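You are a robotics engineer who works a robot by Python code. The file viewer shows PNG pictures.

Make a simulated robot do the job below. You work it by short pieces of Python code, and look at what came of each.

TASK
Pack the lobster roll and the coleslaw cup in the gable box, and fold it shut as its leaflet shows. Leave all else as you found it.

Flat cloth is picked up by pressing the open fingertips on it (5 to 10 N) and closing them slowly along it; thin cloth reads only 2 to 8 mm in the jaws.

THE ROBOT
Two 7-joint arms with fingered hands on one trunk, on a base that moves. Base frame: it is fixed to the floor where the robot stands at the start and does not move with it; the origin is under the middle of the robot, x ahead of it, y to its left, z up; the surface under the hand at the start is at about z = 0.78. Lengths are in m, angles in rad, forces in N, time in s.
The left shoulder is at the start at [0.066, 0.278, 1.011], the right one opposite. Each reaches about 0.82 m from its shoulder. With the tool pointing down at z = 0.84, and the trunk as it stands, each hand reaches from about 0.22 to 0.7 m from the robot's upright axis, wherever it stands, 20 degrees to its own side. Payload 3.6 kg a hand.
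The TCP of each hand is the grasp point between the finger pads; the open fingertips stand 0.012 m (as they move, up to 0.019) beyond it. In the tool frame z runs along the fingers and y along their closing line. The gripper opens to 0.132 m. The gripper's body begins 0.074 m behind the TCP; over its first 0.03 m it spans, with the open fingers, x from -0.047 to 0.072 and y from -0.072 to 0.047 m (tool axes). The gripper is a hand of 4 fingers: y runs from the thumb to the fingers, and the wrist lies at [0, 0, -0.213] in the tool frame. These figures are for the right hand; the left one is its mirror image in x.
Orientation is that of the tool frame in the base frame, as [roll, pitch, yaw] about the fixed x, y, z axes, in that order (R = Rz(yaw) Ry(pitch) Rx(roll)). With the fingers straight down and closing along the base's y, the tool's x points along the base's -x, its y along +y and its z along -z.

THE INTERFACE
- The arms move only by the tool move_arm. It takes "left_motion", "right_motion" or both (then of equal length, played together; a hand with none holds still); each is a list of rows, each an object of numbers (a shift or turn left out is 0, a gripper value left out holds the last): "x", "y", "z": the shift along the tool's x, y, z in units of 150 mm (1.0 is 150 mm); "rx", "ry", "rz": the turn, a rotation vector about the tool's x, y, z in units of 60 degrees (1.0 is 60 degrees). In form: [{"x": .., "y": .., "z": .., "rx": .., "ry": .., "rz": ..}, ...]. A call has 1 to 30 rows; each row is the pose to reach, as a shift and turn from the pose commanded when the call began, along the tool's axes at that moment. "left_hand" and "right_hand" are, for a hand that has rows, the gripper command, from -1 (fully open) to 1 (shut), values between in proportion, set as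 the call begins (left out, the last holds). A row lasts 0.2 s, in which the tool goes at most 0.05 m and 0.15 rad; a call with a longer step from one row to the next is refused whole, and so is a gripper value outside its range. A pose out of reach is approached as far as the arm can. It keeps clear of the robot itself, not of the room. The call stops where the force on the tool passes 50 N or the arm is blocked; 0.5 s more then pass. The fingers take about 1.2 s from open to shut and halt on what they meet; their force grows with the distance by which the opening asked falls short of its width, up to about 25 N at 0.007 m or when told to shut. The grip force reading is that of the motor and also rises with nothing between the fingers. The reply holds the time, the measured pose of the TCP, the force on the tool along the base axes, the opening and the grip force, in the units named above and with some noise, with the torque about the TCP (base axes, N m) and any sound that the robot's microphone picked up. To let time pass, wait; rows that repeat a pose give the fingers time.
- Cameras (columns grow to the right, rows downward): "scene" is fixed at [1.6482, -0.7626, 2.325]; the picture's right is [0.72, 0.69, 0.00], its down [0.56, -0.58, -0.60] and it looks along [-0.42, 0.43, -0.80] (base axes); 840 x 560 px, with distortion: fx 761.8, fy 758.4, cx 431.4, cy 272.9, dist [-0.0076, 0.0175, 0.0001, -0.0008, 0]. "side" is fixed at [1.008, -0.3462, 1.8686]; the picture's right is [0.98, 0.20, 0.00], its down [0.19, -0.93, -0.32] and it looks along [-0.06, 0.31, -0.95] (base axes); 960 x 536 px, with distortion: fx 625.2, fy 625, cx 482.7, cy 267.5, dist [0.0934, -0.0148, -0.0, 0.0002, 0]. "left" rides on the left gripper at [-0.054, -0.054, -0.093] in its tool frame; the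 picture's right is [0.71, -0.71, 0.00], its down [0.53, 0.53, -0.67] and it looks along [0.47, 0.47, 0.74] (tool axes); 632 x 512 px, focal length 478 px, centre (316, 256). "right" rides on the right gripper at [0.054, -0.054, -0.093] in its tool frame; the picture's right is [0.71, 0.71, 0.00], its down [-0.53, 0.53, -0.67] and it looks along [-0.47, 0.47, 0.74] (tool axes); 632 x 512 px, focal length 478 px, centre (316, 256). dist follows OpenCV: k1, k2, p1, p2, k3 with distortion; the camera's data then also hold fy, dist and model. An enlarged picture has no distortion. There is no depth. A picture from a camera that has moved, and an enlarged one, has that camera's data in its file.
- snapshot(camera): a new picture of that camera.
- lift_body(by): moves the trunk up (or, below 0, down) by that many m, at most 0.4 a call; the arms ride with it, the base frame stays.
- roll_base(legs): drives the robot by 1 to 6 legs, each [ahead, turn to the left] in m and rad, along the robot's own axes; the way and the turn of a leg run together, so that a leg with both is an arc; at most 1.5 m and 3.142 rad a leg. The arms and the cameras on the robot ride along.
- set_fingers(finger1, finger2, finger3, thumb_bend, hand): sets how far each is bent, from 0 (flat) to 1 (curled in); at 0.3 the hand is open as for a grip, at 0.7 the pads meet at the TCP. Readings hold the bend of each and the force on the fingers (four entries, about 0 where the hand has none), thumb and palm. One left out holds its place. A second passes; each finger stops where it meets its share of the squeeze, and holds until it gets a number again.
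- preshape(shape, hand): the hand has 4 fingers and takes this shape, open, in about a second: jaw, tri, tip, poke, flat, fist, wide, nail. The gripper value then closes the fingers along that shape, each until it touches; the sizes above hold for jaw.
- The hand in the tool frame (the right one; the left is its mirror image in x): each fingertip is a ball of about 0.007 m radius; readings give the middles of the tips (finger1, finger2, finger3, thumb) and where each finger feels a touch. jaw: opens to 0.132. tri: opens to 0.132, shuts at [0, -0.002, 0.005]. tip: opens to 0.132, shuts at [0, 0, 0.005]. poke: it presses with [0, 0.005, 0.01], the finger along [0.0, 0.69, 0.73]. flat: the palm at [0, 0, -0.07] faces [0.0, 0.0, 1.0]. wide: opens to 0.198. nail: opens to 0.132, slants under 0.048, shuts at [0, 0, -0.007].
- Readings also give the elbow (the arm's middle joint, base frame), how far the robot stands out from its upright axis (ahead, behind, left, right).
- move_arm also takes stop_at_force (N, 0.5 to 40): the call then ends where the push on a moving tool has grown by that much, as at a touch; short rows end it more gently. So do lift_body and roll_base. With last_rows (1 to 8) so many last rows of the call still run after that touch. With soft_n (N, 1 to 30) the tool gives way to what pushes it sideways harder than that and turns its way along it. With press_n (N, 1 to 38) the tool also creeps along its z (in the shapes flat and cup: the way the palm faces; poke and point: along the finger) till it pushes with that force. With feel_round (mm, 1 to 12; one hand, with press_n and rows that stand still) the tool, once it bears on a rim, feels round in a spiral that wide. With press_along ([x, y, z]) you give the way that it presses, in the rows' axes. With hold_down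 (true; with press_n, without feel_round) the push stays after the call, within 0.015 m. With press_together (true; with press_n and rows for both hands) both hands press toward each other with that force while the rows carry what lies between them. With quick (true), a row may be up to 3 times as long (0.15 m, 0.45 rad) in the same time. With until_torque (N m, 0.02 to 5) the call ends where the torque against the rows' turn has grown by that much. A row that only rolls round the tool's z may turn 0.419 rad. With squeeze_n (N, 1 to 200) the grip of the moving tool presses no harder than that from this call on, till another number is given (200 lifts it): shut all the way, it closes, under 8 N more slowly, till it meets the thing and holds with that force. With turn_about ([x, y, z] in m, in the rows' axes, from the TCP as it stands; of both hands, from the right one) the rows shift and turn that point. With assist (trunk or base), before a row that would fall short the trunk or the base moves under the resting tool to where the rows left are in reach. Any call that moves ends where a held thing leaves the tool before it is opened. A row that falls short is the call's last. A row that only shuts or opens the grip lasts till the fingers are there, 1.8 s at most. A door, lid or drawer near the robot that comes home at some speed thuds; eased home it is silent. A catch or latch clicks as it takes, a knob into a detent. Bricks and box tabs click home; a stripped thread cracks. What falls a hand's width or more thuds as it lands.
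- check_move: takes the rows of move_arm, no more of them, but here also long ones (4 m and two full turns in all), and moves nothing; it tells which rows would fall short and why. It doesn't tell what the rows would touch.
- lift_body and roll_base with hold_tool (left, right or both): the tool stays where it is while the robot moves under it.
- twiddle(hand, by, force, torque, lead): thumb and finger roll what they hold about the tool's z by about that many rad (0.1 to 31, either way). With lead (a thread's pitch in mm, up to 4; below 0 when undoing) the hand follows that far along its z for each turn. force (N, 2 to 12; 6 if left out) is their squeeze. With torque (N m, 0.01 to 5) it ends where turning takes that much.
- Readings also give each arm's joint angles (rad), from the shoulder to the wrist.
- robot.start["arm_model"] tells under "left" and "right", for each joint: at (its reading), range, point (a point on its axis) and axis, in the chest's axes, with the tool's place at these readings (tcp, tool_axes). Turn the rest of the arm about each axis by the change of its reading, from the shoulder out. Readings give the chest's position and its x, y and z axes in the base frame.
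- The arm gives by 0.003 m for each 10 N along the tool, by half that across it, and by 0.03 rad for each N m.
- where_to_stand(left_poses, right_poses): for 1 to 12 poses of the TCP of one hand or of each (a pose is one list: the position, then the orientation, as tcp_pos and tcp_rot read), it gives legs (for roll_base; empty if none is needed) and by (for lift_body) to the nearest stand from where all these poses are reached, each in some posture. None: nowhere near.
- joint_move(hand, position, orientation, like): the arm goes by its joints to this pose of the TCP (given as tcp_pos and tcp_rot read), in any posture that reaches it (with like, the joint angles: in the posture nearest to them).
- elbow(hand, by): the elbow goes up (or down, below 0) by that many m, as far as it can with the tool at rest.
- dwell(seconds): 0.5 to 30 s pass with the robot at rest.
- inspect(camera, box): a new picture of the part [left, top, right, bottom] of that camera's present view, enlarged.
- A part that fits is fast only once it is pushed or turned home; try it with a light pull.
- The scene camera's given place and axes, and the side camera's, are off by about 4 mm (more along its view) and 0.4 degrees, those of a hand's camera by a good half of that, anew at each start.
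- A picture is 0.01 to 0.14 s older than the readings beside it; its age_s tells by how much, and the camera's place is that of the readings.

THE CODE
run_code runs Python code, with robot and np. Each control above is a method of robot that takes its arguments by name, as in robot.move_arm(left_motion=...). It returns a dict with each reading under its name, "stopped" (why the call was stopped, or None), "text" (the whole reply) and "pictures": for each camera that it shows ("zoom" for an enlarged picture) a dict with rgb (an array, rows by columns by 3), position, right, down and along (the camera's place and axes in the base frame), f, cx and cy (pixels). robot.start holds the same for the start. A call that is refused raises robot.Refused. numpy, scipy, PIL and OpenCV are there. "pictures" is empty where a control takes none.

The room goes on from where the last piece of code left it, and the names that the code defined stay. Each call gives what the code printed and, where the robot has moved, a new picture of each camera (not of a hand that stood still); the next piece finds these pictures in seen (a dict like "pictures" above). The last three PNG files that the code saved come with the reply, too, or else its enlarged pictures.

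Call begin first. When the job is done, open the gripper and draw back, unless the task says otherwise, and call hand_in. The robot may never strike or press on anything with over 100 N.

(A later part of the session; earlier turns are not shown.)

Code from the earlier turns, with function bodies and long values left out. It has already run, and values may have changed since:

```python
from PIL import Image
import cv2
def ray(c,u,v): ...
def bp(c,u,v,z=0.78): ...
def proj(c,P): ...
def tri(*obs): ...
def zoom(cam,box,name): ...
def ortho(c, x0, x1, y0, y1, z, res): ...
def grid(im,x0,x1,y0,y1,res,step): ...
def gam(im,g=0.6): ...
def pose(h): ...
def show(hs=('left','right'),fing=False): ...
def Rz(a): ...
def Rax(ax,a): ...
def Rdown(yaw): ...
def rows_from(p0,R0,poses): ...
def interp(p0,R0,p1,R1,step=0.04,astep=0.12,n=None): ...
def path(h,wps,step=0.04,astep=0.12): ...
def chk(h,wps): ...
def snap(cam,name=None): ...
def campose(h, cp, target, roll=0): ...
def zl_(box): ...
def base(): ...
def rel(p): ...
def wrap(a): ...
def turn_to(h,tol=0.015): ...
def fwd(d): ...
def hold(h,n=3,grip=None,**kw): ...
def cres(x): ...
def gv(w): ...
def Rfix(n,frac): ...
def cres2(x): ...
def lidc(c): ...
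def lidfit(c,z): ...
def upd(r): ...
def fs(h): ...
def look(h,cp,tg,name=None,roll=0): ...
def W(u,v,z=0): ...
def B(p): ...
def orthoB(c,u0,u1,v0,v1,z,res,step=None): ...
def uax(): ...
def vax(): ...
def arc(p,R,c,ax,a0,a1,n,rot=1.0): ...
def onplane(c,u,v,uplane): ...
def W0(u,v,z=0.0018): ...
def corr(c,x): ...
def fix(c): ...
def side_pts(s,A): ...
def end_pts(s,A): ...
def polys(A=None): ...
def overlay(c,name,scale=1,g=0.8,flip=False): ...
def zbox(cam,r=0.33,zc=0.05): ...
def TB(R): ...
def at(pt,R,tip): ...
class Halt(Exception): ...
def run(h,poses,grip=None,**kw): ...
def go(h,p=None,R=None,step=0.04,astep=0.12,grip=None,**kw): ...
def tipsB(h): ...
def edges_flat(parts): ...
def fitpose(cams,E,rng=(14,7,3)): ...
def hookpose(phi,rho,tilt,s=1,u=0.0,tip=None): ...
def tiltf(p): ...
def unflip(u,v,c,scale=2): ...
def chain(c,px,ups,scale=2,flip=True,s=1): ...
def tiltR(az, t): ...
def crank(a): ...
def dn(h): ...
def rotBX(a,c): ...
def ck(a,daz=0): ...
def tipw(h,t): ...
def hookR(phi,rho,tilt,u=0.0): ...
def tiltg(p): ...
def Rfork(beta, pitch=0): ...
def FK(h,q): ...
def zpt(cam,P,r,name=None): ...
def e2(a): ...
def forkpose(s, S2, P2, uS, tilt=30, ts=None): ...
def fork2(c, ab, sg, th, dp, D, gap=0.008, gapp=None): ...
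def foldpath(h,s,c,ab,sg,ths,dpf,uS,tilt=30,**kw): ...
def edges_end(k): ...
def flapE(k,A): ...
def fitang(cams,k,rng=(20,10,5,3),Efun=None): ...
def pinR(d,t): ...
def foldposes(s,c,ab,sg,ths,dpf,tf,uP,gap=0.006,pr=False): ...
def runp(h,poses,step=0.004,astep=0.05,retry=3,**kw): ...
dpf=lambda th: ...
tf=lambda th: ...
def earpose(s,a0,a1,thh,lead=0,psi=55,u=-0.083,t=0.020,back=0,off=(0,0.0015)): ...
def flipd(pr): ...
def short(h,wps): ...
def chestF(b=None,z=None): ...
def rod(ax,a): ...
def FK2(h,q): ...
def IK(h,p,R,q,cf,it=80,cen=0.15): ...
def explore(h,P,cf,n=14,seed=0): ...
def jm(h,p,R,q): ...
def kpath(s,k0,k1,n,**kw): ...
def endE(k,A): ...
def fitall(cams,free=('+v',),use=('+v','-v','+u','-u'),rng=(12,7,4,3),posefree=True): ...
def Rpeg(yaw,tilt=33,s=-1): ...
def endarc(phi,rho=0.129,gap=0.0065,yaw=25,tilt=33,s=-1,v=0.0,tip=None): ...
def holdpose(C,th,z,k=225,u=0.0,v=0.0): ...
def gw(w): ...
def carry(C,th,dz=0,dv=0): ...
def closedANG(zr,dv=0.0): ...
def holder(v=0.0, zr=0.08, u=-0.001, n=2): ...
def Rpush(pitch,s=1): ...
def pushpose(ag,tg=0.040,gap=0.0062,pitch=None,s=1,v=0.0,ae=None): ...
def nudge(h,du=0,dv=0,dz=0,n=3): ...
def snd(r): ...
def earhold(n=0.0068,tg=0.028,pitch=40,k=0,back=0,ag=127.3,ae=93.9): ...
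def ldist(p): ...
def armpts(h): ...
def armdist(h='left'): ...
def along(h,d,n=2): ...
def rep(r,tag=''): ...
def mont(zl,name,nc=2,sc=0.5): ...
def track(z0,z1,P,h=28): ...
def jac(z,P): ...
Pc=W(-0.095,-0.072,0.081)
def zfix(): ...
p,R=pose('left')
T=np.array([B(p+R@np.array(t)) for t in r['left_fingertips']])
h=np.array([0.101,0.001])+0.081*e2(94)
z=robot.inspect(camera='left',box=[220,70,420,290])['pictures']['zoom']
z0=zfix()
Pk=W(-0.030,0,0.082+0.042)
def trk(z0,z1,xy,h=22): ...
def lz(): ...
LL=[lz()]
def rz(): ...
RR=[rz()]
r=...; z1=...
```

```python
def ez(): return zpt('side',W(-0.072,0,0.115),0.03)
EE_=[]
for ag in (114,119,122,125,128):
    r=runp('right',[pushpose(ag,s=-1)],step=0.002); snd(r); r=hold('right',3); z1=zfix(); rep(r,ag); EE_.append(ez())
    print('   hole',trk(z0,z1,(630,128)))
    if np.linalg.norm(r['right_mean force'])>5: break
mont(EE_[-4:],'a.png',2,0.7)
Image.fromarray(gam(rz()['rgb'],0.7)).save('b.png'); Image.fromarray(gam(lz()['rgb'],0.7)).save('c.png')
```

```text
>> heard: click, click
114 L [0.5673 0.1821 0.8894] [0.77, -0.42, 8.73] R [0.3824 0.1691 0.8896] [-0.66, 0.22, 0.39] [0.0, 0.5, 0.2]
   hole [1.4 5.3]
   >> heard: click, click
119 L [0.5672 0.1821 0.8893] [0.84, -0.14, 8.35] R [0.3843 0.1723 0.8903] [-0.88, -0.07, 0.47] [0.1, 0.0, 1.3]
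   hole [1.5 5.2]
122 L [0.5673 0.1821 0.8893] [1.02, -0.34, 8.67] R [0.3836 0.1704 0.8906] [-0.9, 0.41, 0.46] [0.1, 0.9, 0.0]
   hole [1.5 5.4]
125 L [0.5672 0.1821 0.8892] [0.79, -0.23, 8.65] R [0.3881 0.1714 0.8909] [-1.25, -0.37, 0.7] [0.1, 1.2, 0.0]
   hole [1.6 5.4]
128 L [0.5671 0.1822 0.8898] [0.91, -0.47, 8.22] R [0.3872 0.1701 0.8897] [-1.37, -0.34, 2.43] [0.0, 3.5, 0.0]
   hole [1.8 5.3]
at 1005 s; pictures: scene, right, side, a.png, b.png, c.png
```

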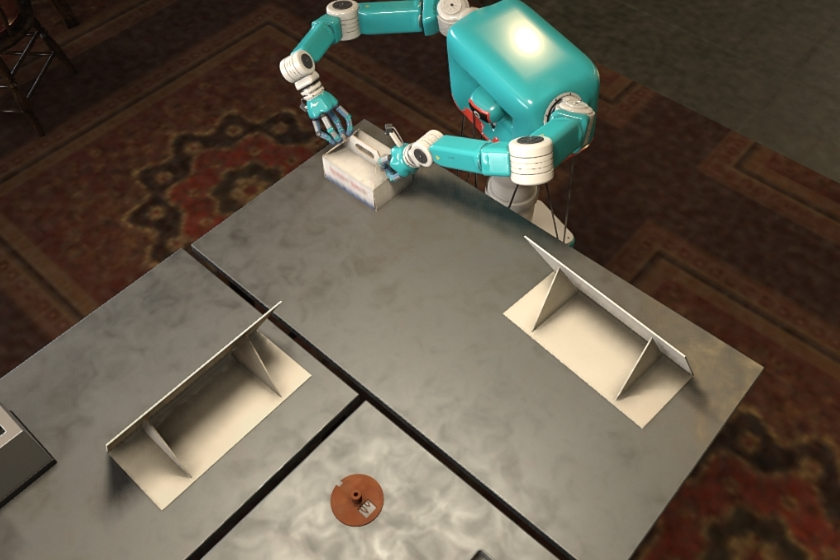

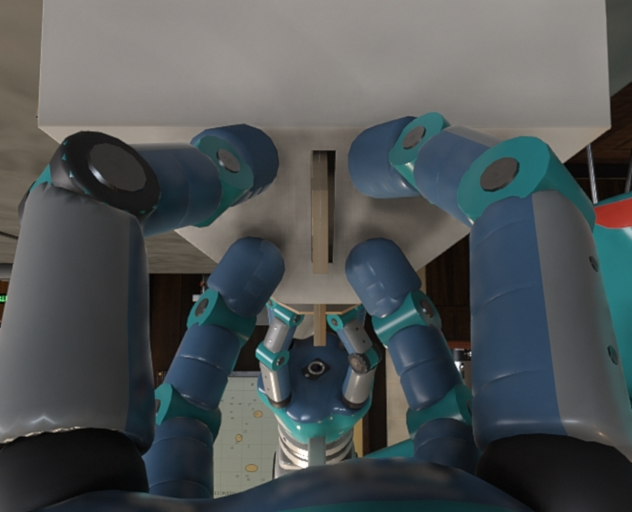

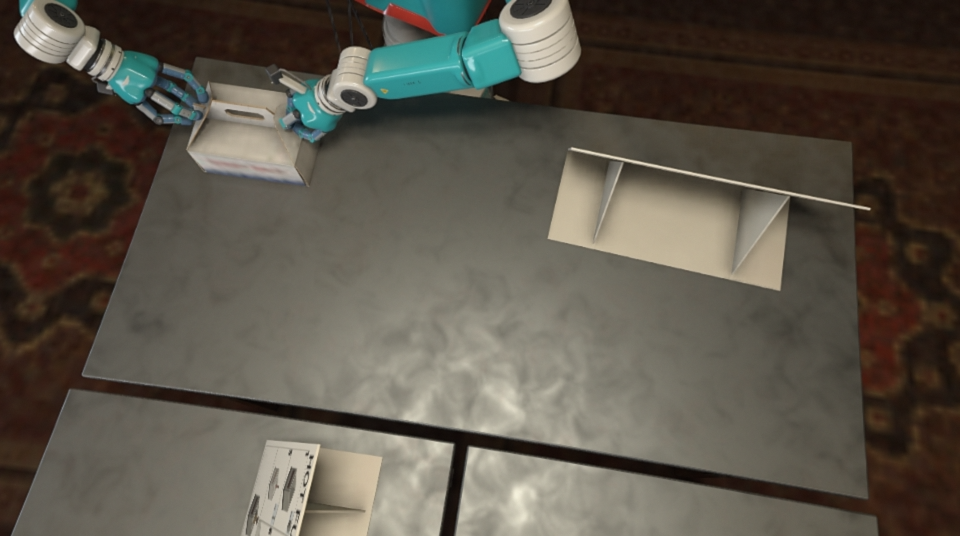

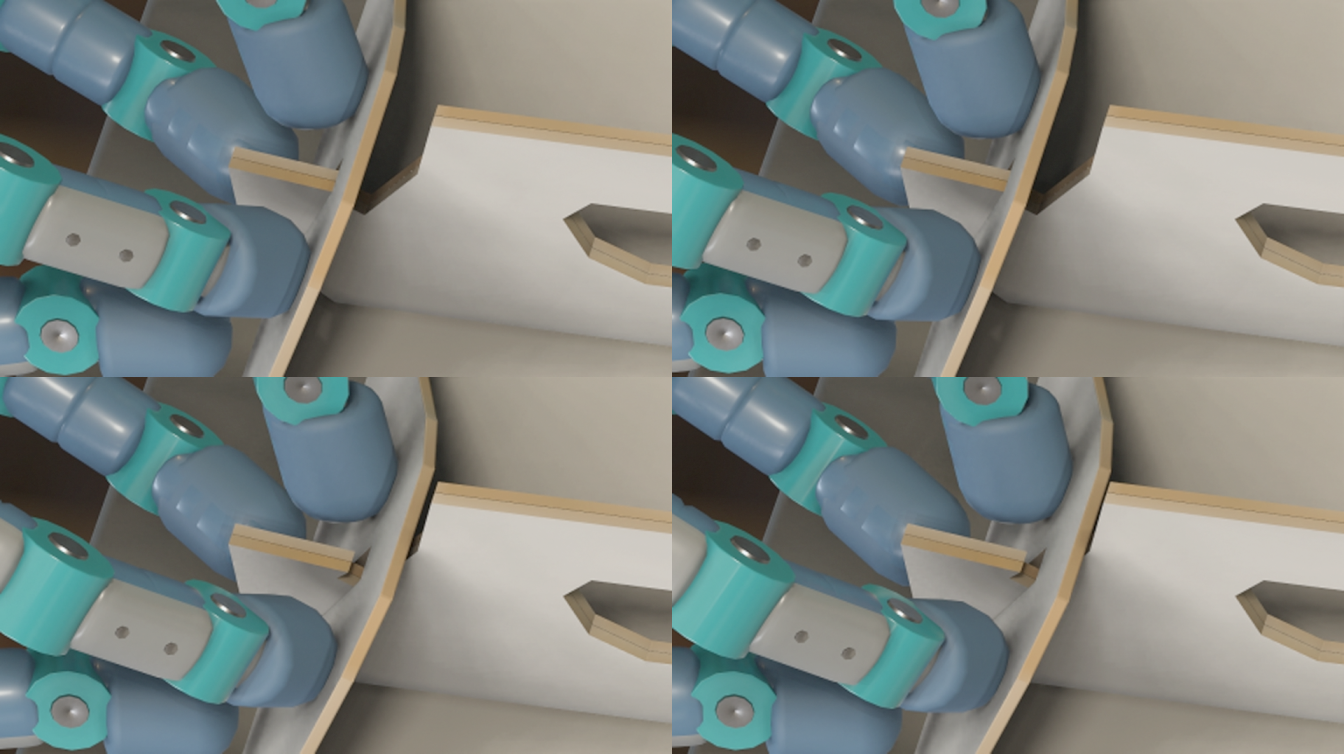

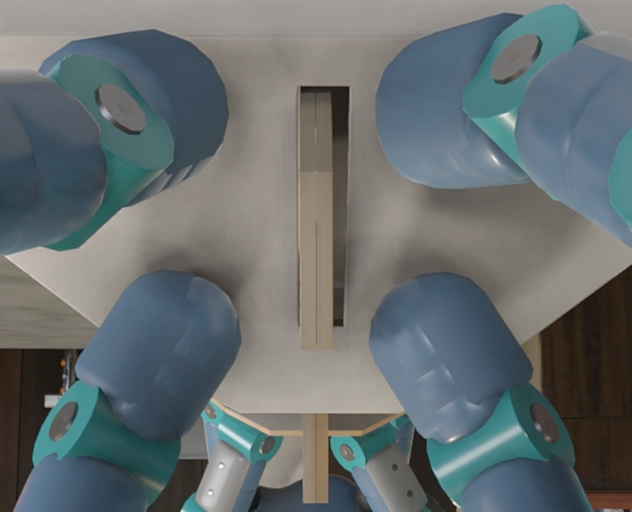

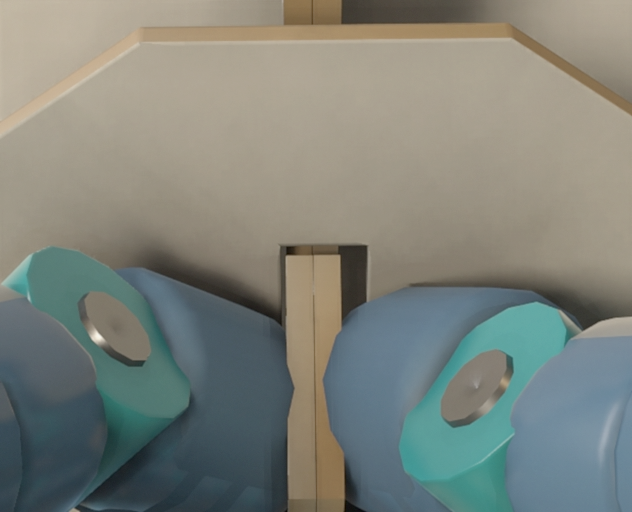

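```python
r=nudge('right',du=-0.0008,dz=0.0008); rep(r,'R ease')
LL=[];EE_=[]
for k in range(4):
    r=nudge('left',dz=0.0015); r=hold('left',3); z1=zfix(); rep(r,k); LL.append(lz()); EE_.append(ez())
    print('   hole',trk(z0,z1,(630,128)))
    if r['left_mean force'][2]<0.3: break
mont(LL,'a.png',2,1.0); mont(EE_,'b.png',2,0.7)
```

```text
R ease L [0.5672 0.1822 0.8898] [0.5, -0.9, 8.5] R [0.3852 0.1714 0.8907] [-0.6, 0.2, 0.3] [0.0, 0.8, 0.0]
0 L [0.5672 0.1822 0.8898] [-0.25, 0.23, 7.26] R [0.385  0.1713 0.8909] [-0.44, 0.49, 1.27] [0.1, 1.2, 0.1]
   hole [2.1 5.5]
1 L [0.5675 0.1821 0.89  ] [-0.87, 0.05, 1.69] R [0.3851 0.172  0.8913] [-0.82, -0.07, 0.37] [0.0, 0.2, 0.8]
   hole [3.3 5.7]
2 L [0.5672 0.1811 0.8908] [0.06, 0.2, -0.02] R [0.3852 0.1719 0.8912] [-0.61, 0.29, 0.41] [0.0, 0.1, 0.9]
   hole [4.8 6.2]
at 1013 s; pictures: scene, side, a.png, b.png
```

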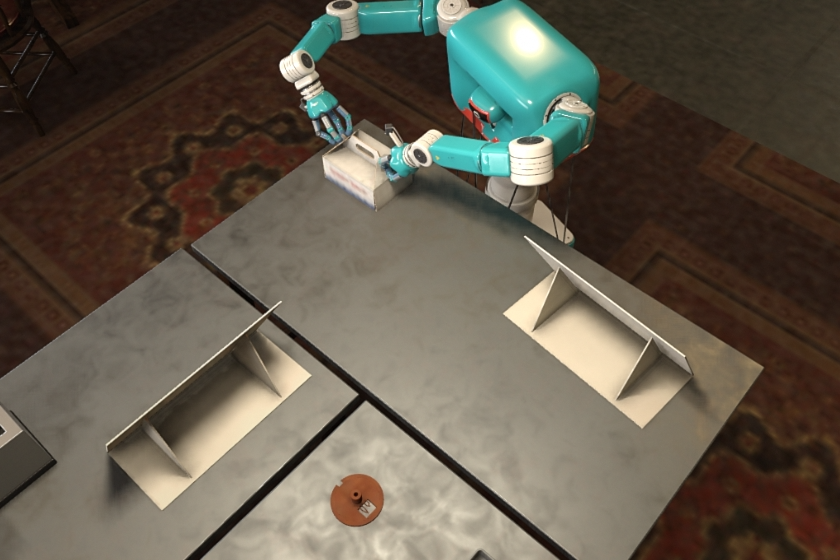

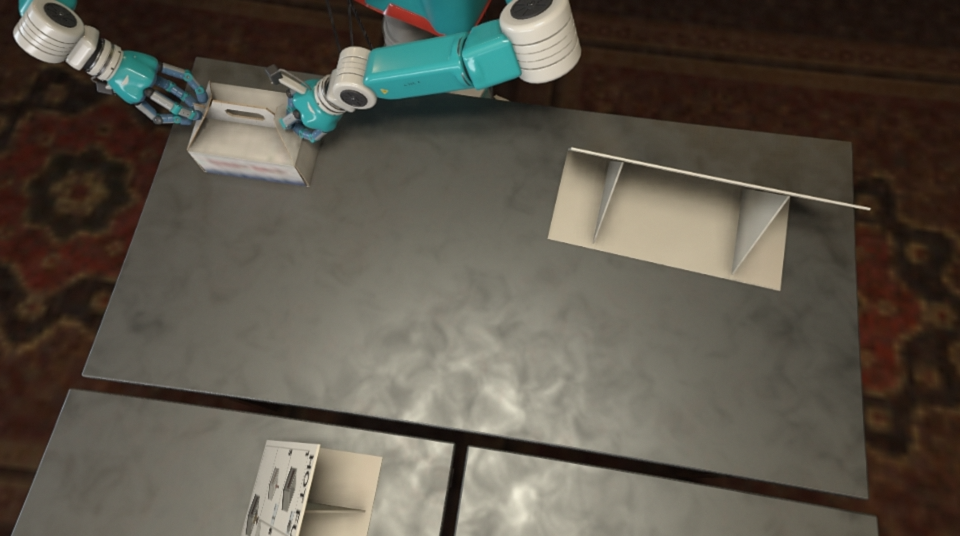

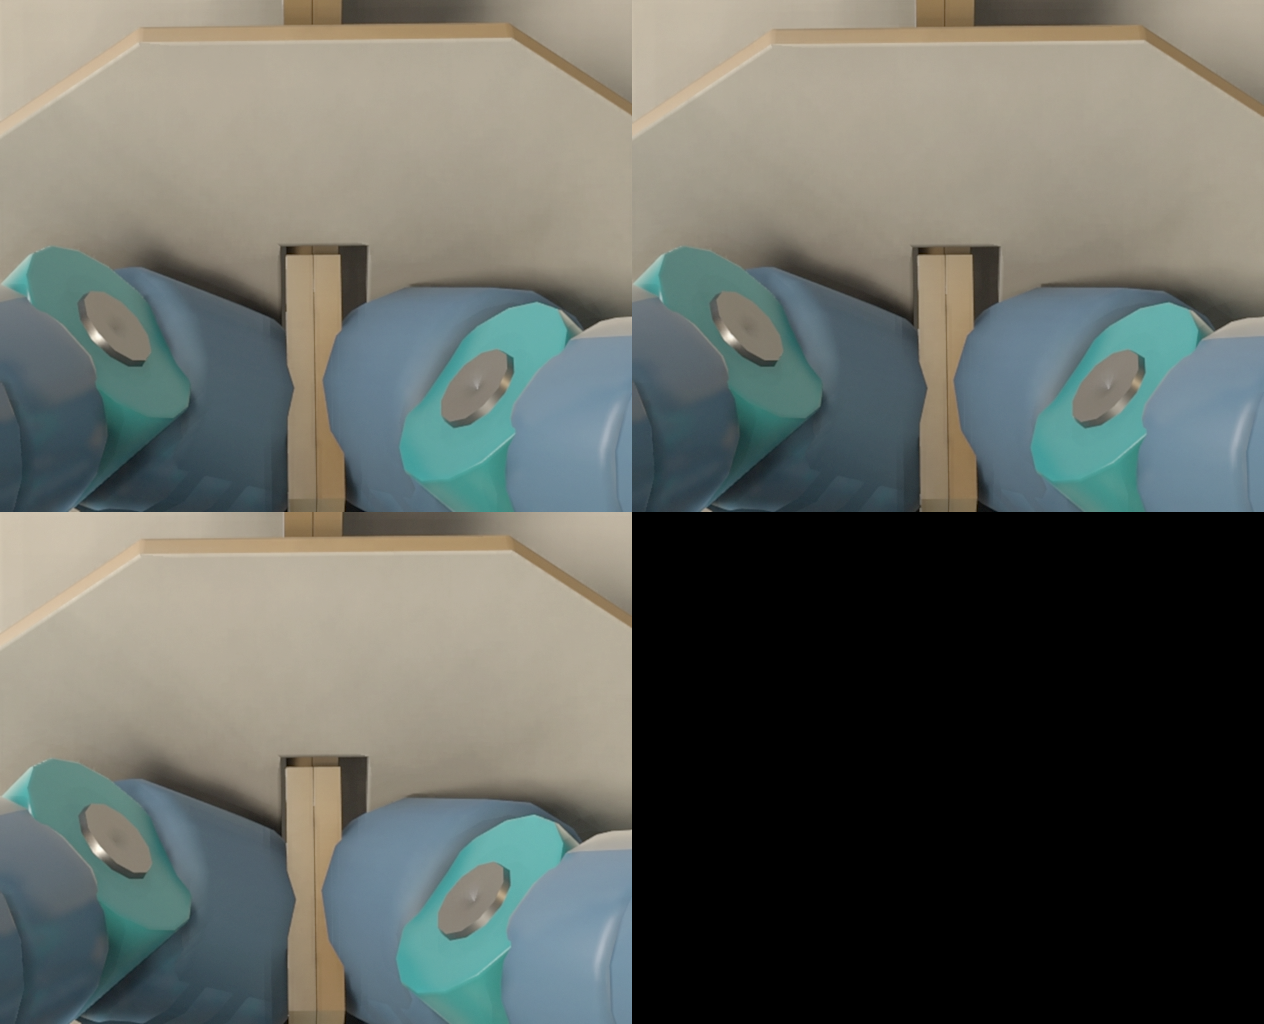

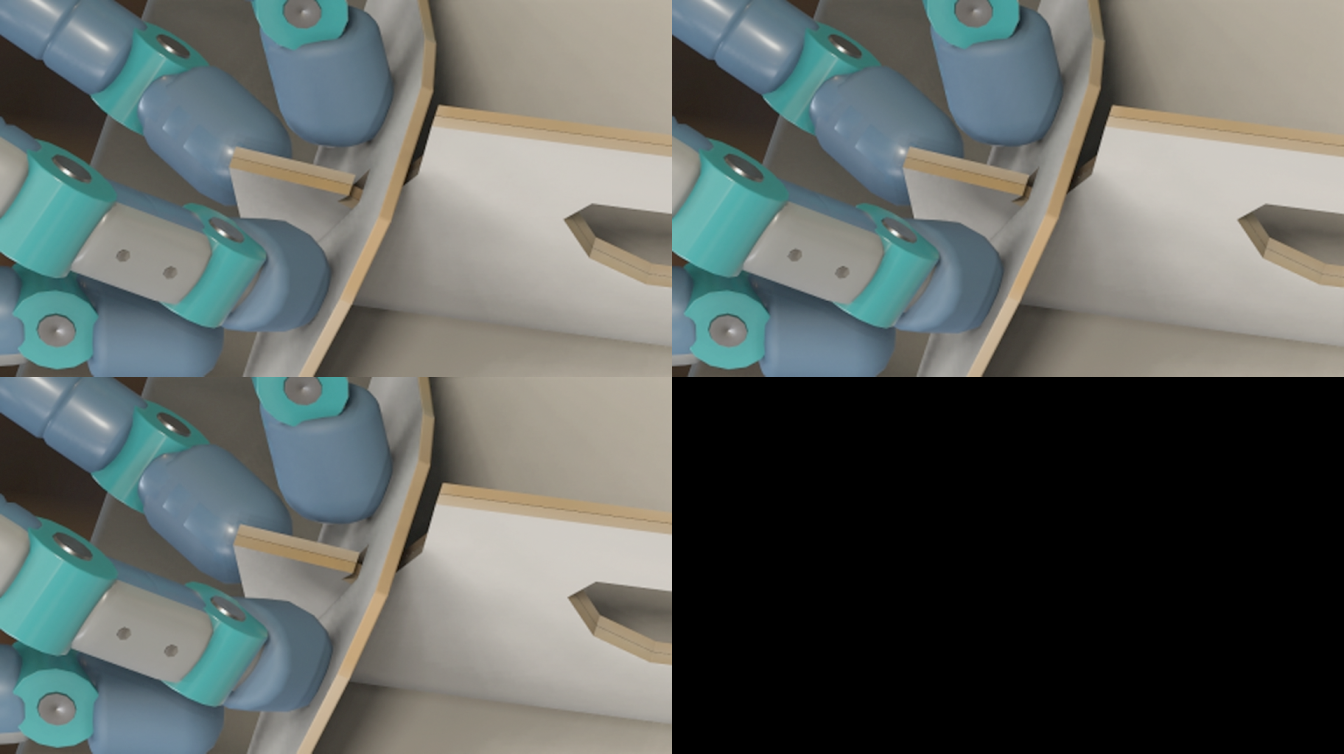

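```python
r=nudge('left',dz=0.0008); r=hold('left',3); rep(r,'L up')
EE_=[];LL=[]
for k in range(4):
    r=nudge('right',du=-0.0010,dz=0.0008); r=hold('right',3); z1=zfix(); rep(r,k); EE_.append(ez()); LL.append(lz())
    print('   hole',trk(z0,z1,(630,128)))
mont(LL,'a.png',2,1.0); mont(EE_,'b.png',2,0.7)
```

```text
L up L [0.5669 0.1815 0.8917] [1.2, -0.12, -0.17] R [0.3852 0.1719 0.8913] [-0.82, 0.26, 0.61] [0.0, 1.1, 0.0]
0 L [0.5668 0.1815 0.8918] [0.88, 0.26, 0.05] R [0.3836 0.1706 0.8909] [-0.66, 0.11, 0.95] [0.0, 0.0, 0.9]
   hole [2.4 5.8]
1 L [0.5668 0.1814 0.8917] [1.05, 0.22, -0.02] R [0.3825 0.171  0.8926] [-0.44, 0.44, 0.19] [0.0, 0.6, 0.2]
   hole [2.2 5.9]
2 L [0.5668 0.1815 0.8916] [0.35, 0.08, -0.02] R [0.3827 0.1697 0.8938] [-0.19, 0.17, 0.65] [0.0, 0.6, 0.2]
   hole [2.3 5.9]
3 L [0.5667 0.1815 0.8917] [0.59, 0.18, -0.02] R [0.3812 0.1697 0.8934] [-0.26, 0.23, 0.45] [0.0, 0.0, 0.3]
   hole [2.  5.8]
at 1024 s; pictures: scene, right, side, a.png, b.png
```

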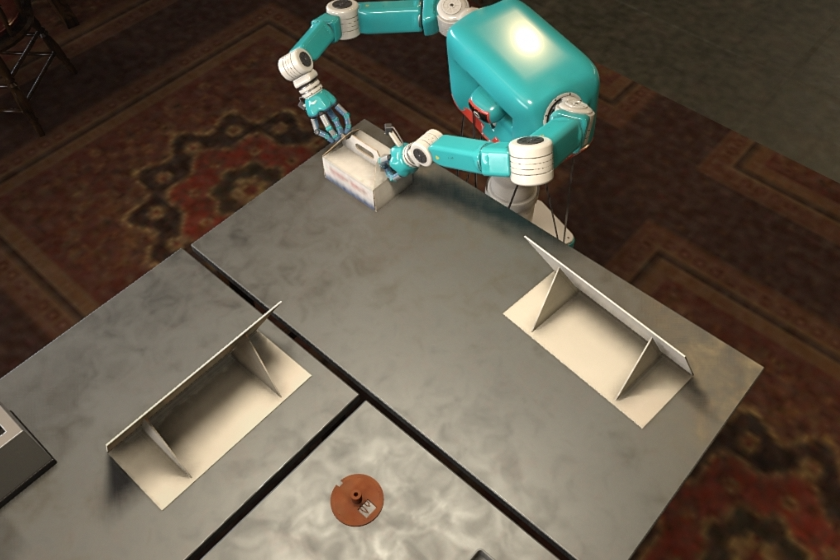

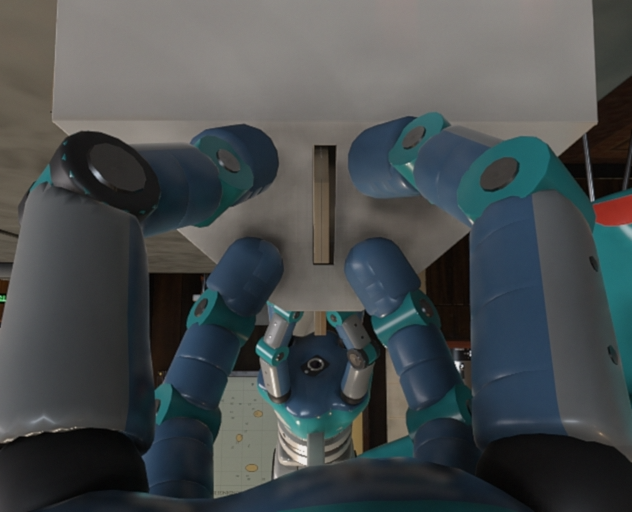

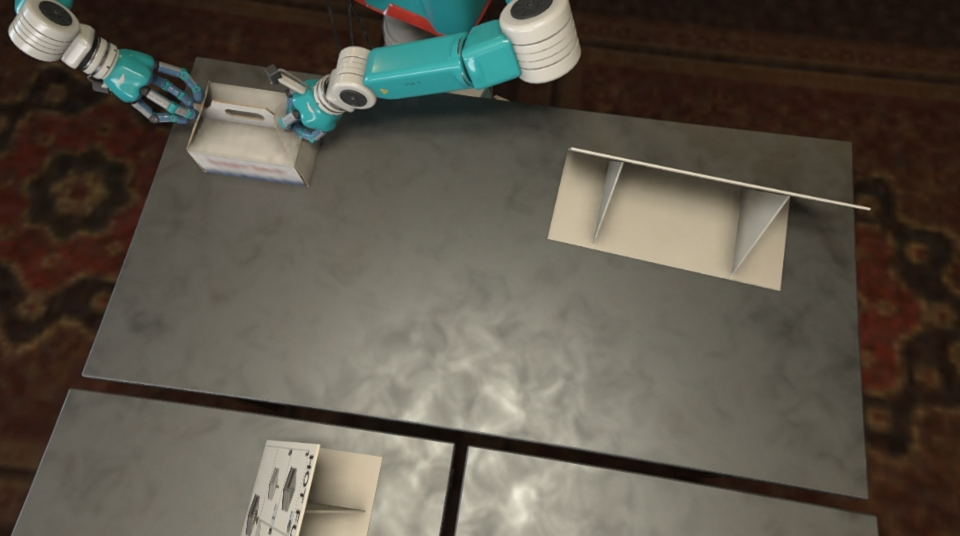

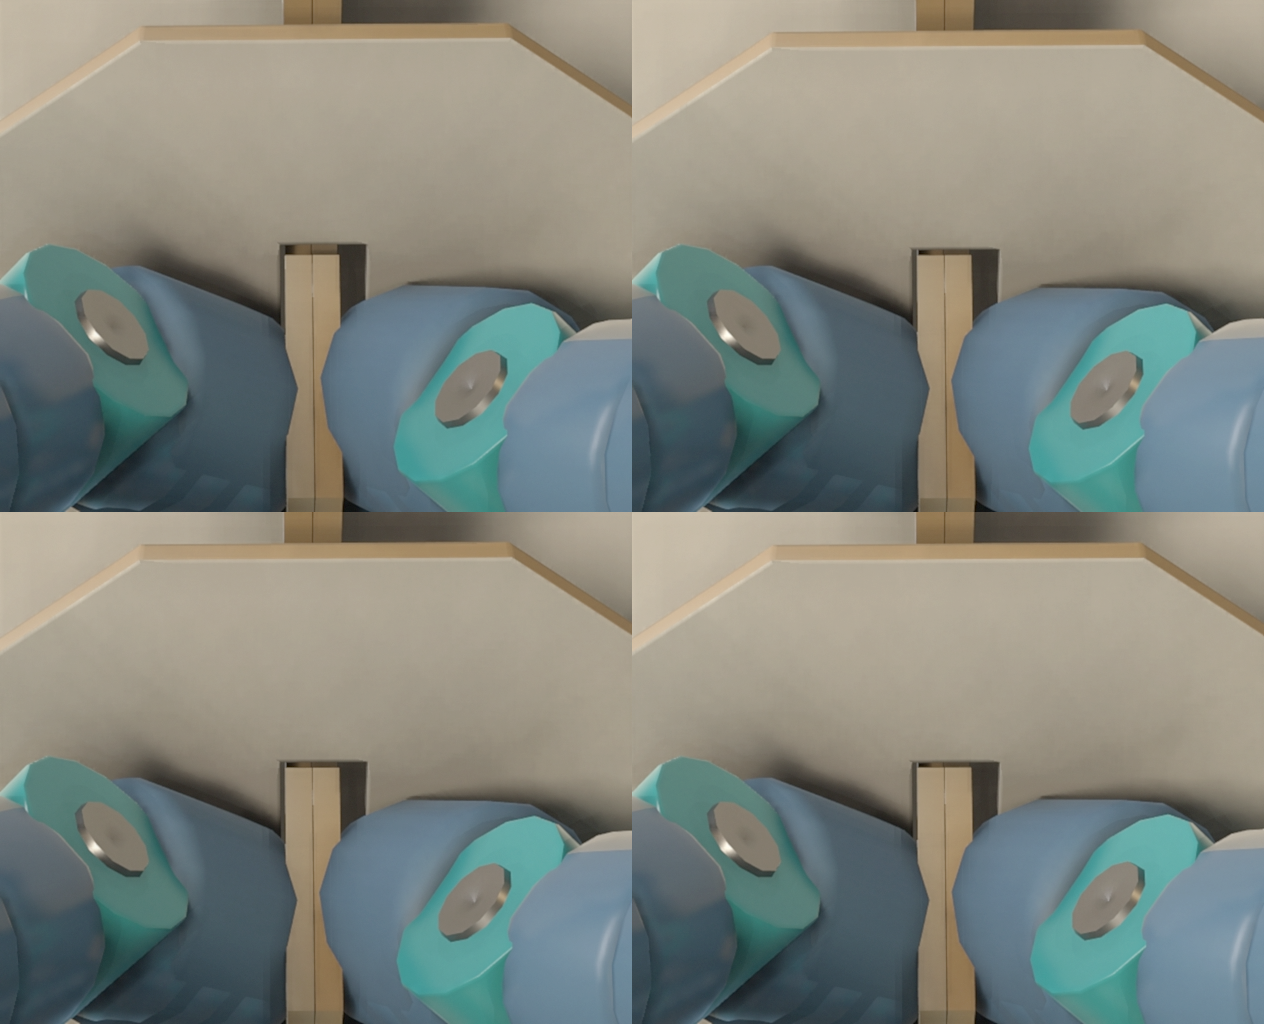

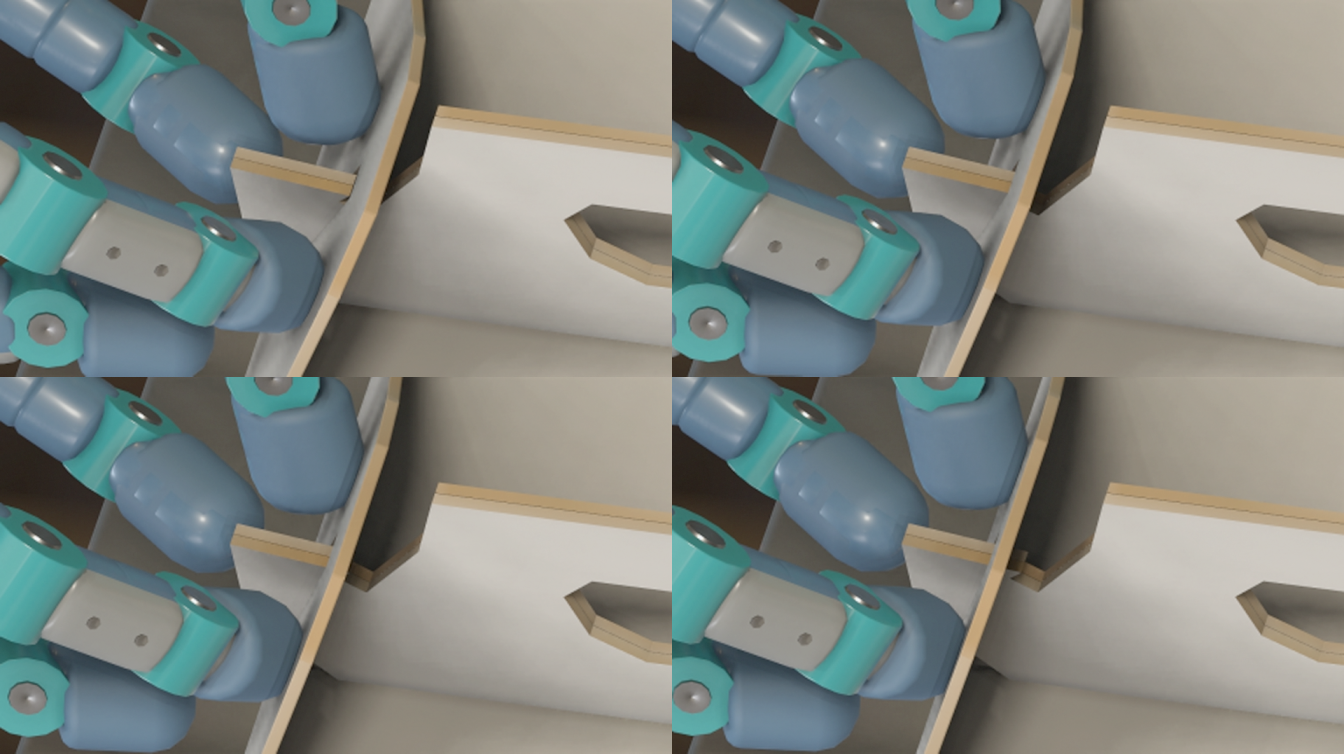

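```python
EE_=[];LL=[]
for k in range(3):
    r=nudge('right',du=0.0013,dz=-0.001); r=hold('right',2); rep(r,k)
EE_.append(ez()); LL.append(lz()); z0=zfix()
Image.fromarray(gam(z0['rgb'],0.7)).save('c.png')
mont(EE_,'b.png',1,1.0)
```

```text
0 L [0.5667 0.1815 0.8917] [0.55, -0.21, 0.09] R [0.384  0.1704 0.8928] [-0.38, -0.04, 0.43] [0.0, 0.5, 0.0]
1 L [0.5667 0.1815 0.8916] [0.46, -0.11, 0.01] R [0.3838 0.1702 0.8911] [-0.69, 0.06, 0.68] [0.0, 0.4, 0.6]
2 L [0.5668 0.1815 0.8917] [0.68, -0.18, -0.04] R [0.384  0.1695 0.8904] [-0.98, 0.16, 0.93] [0.0, 0.6, 0.5]
at 1030 s; pictures: scene, right, side, c.png, b.png
```

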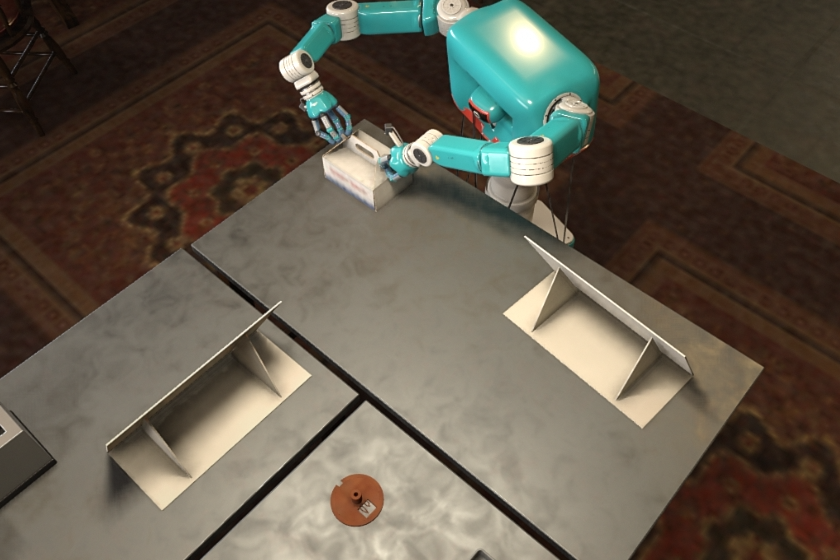

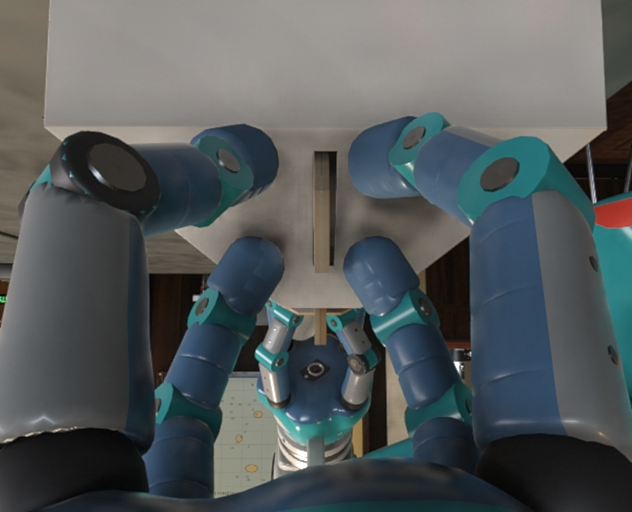

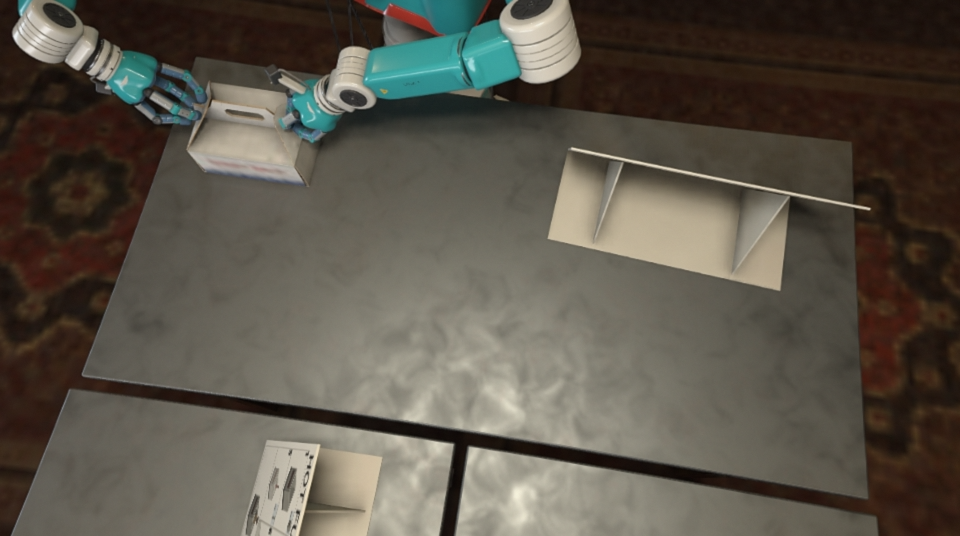

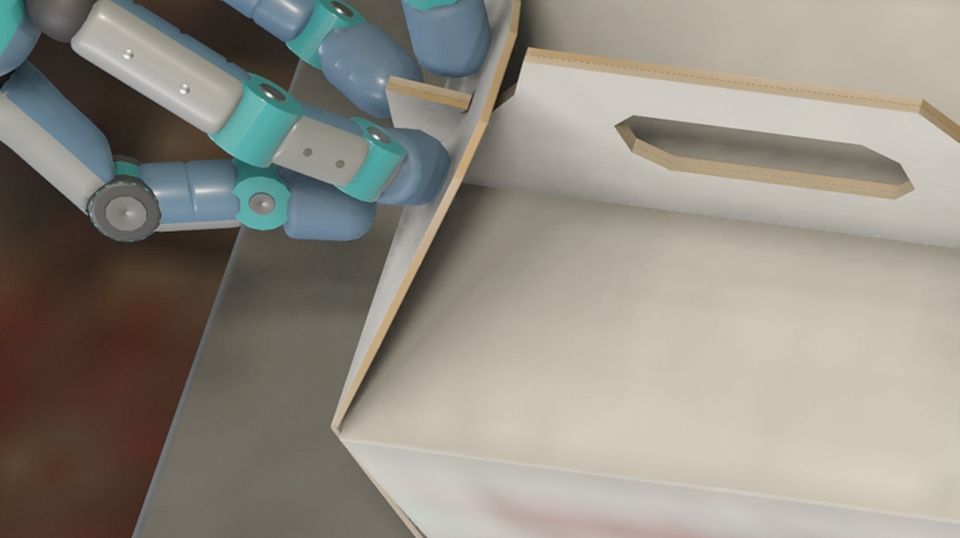

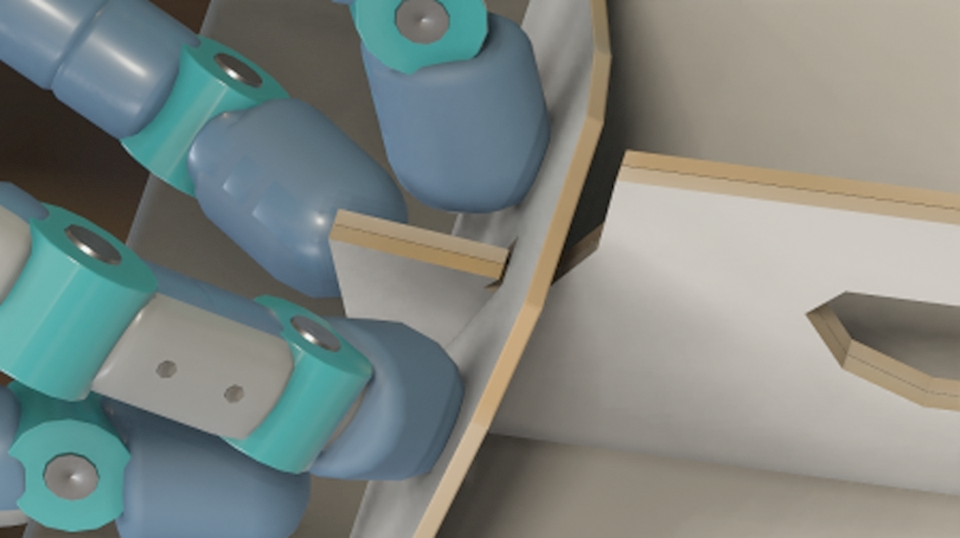

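```python
r=nudge('right',du=0.0006,dz=-0.0004); r=hold('right',2); rep(r,'R')
z0=zfix(); EE_=[ez()]; LL=[lz()]
for k in range(3):
    r=nudge('left',dz=0.0009); r=hold('left',3); z1=zfix(); rep(r,k); LL.append(lz()); EE_.append(ez())
    print('   hole',trk(z0,z1,(630,133)),'corner',trk(z0,z1,(345,437)),'ear',trk(z0,z1,(400,92),14))
    if r['left_mean force'][2]<-1.5: break
mont(LL,'a.png',2,1.0); mont(EE_,'b.png',2,0.7)
```

```text
R L [0.5668 0.1815 0.8917] [0.28, 0.38, 0.3] R [0.3864 0.17   0.8894] [-0.77, -0.88, 0.4] [0.0, 0.4, 0.8]
0 L [0.5668 0.1815 0.8917] [1.13, -0.05, -0.04] R [0.3865 0.17   0.8894] [-1.07, -0.49, 0.65] [0.1, 0.2, 1.0]
   hole [ 0.  -0.1] corner [ 0. -0.] ear [ 0.1 -0.1]
1 L [0.5663 0.1813 0.8934] [0.56, -0.08, -0.4] R [0.3864 0.1701 0.8895] [-0.8, -0.15, 0.56] [0.0, 0.0, 1.2]
   hole [-1.6 -1.9] corner [ 0.2 -0.3] ear [-1.3 -0.6]
2 L [0.5671 0.1803 0.893 ] [0.21, 0.17, 0.11] R [0.3865 0.1702 0.8895] [-0.56, 0.08, 0.83] [0.0, 1.3, 0.0]
   hole [-1.2 -2. ] corner [ 1.5 -0.1] ear [-0.1 -0.4]
at 1039 s; pictures: scene, side, a.png, b.png
```

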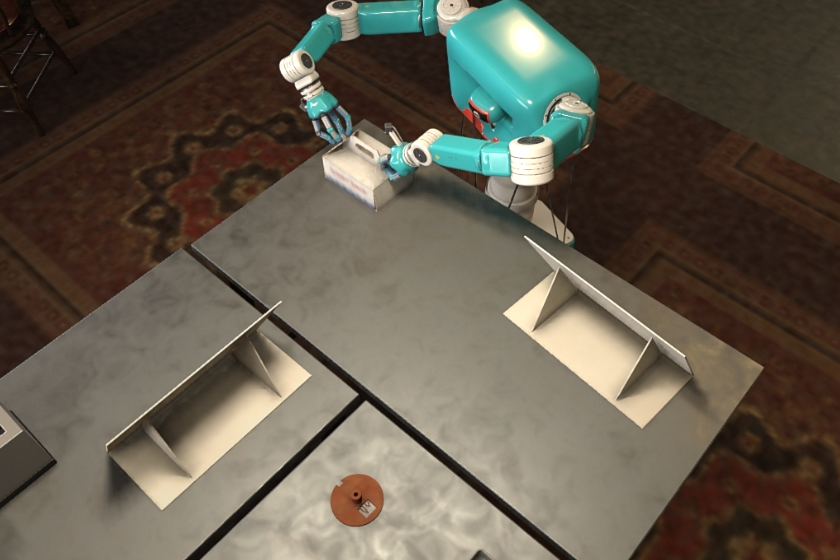

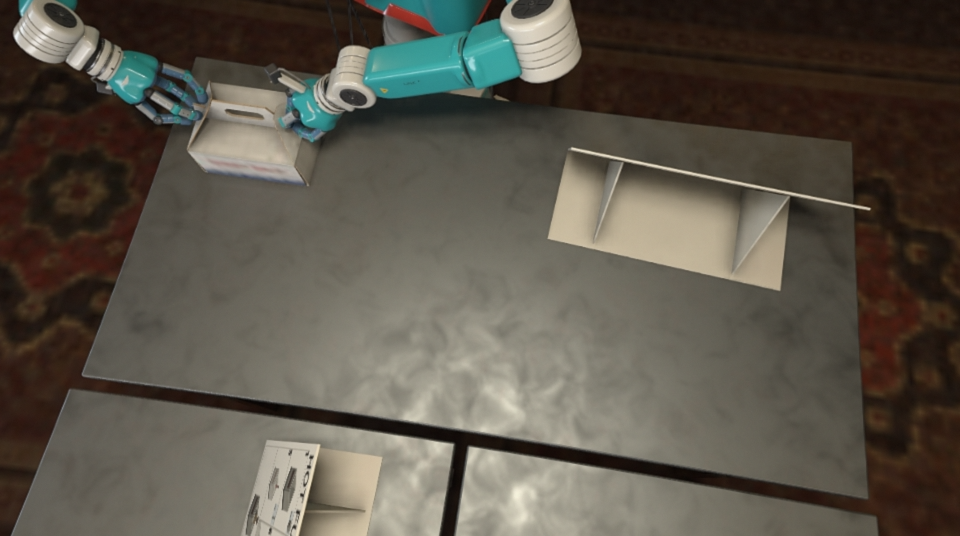

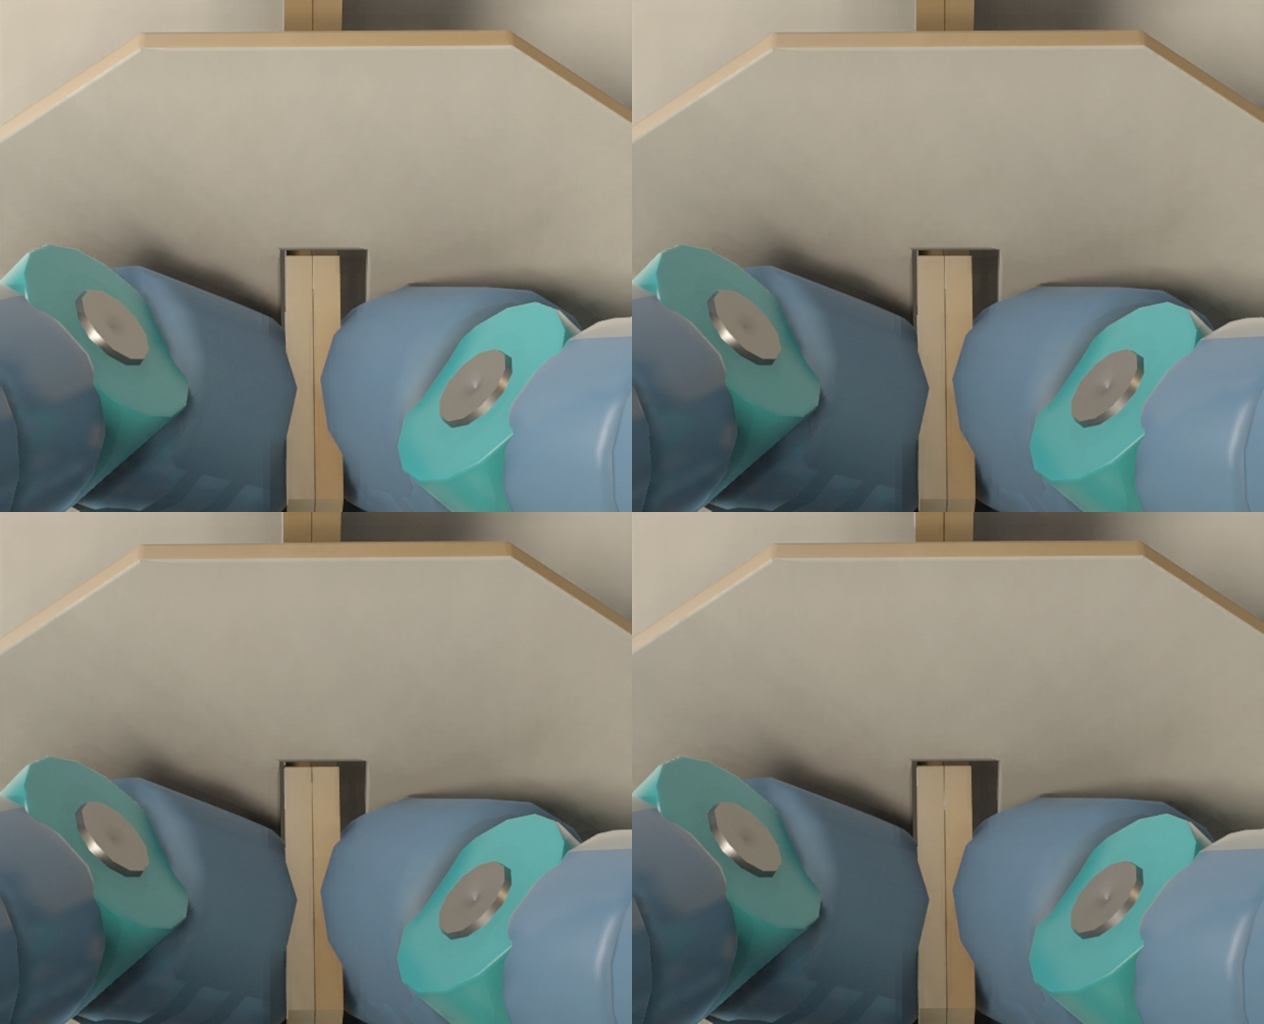

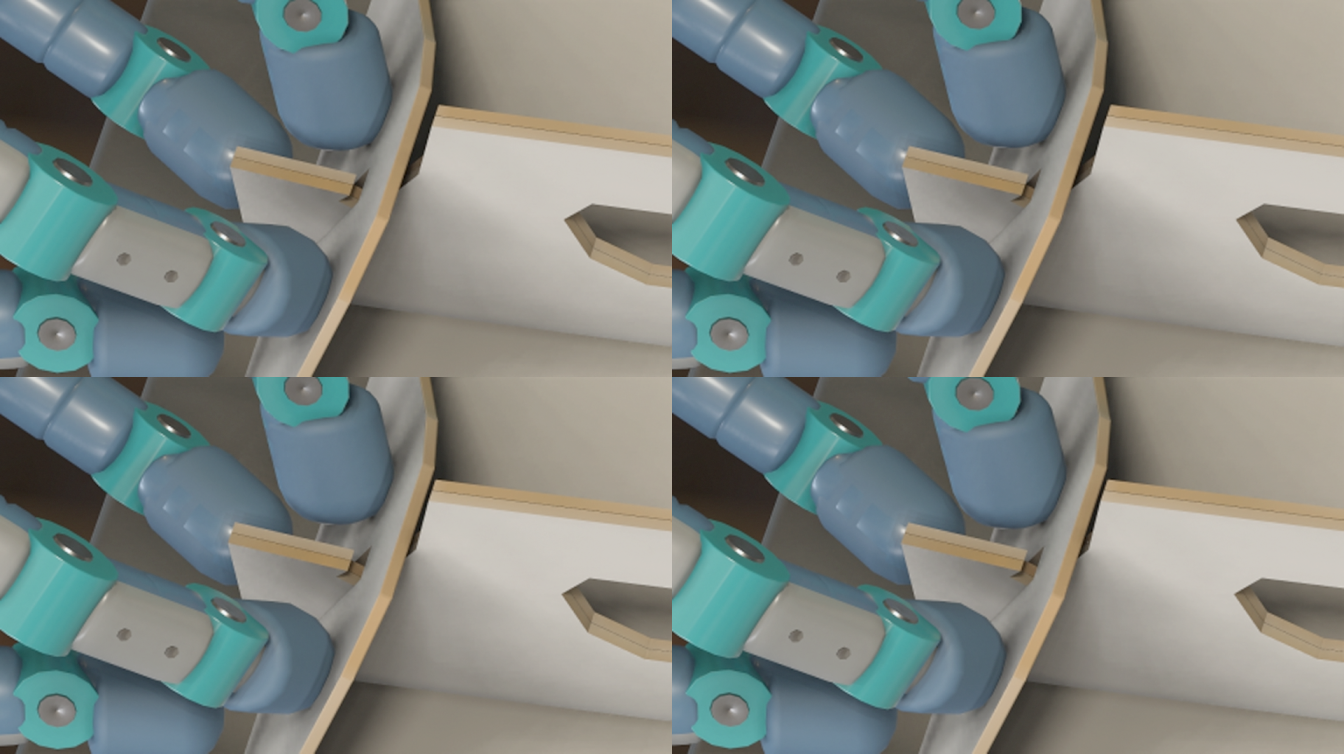

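```python
r=nudge('left',dz=-0.0016); r=hold('left',3); z1=zfix(); rep(r,'down'); print('   hole',trk(z0,z1,(630,133)),'corner',trk(z0,z1,(345,437)),'ear',trk(z0,z1,(400,92),14))
LL=[lz()]; EE_=[ez()]
r=hold('left',6,gw(0.026)); z1=zfix(); rep(r,'open'); print(r['left_finger forces'],r['left_touch']); print('   hole',trk(z0,z1,(630,133)),'corner',trk(z0,z1,(345,437)),'ear',trk(z0,z1,(400,92),14))
LL.append(lz()); EE_.append(ez())
mont(LL,'a.png',2,1.0); mont(EE_,'b.png',2,0.7)
```

```text
down L [0.5668 0.182  0.893 ] [1.39, -0.14, -0.13] R [0.3865 0.1702 0.8895] [-0.72, 0.03, 0.75] [0.0, 1.2, 0.0]
   hole [ 0.3 -2.2] corner [ 2.3 -0.2] ear [ 0.2 -0.9]
open L [0.5672 0.1821 0.8931] [0.8, -0.18, -0.37] R [0.3865 0.1702 0.8896] [-0.46, -0.06, 0.52] [0.0, 0.8, 0.1]
[0.1, 0.0, 0.0, 0.0, 0.9, 0.0] [None, None, None, [-0.0046, -0.0149, 0.0108]]
   hole [ 1.1 -0.9] corner [1.7 0.4] ear [ 0.2 -0.9]
at 1043 s; pictures: scene, left, side, a.png, b.png
```

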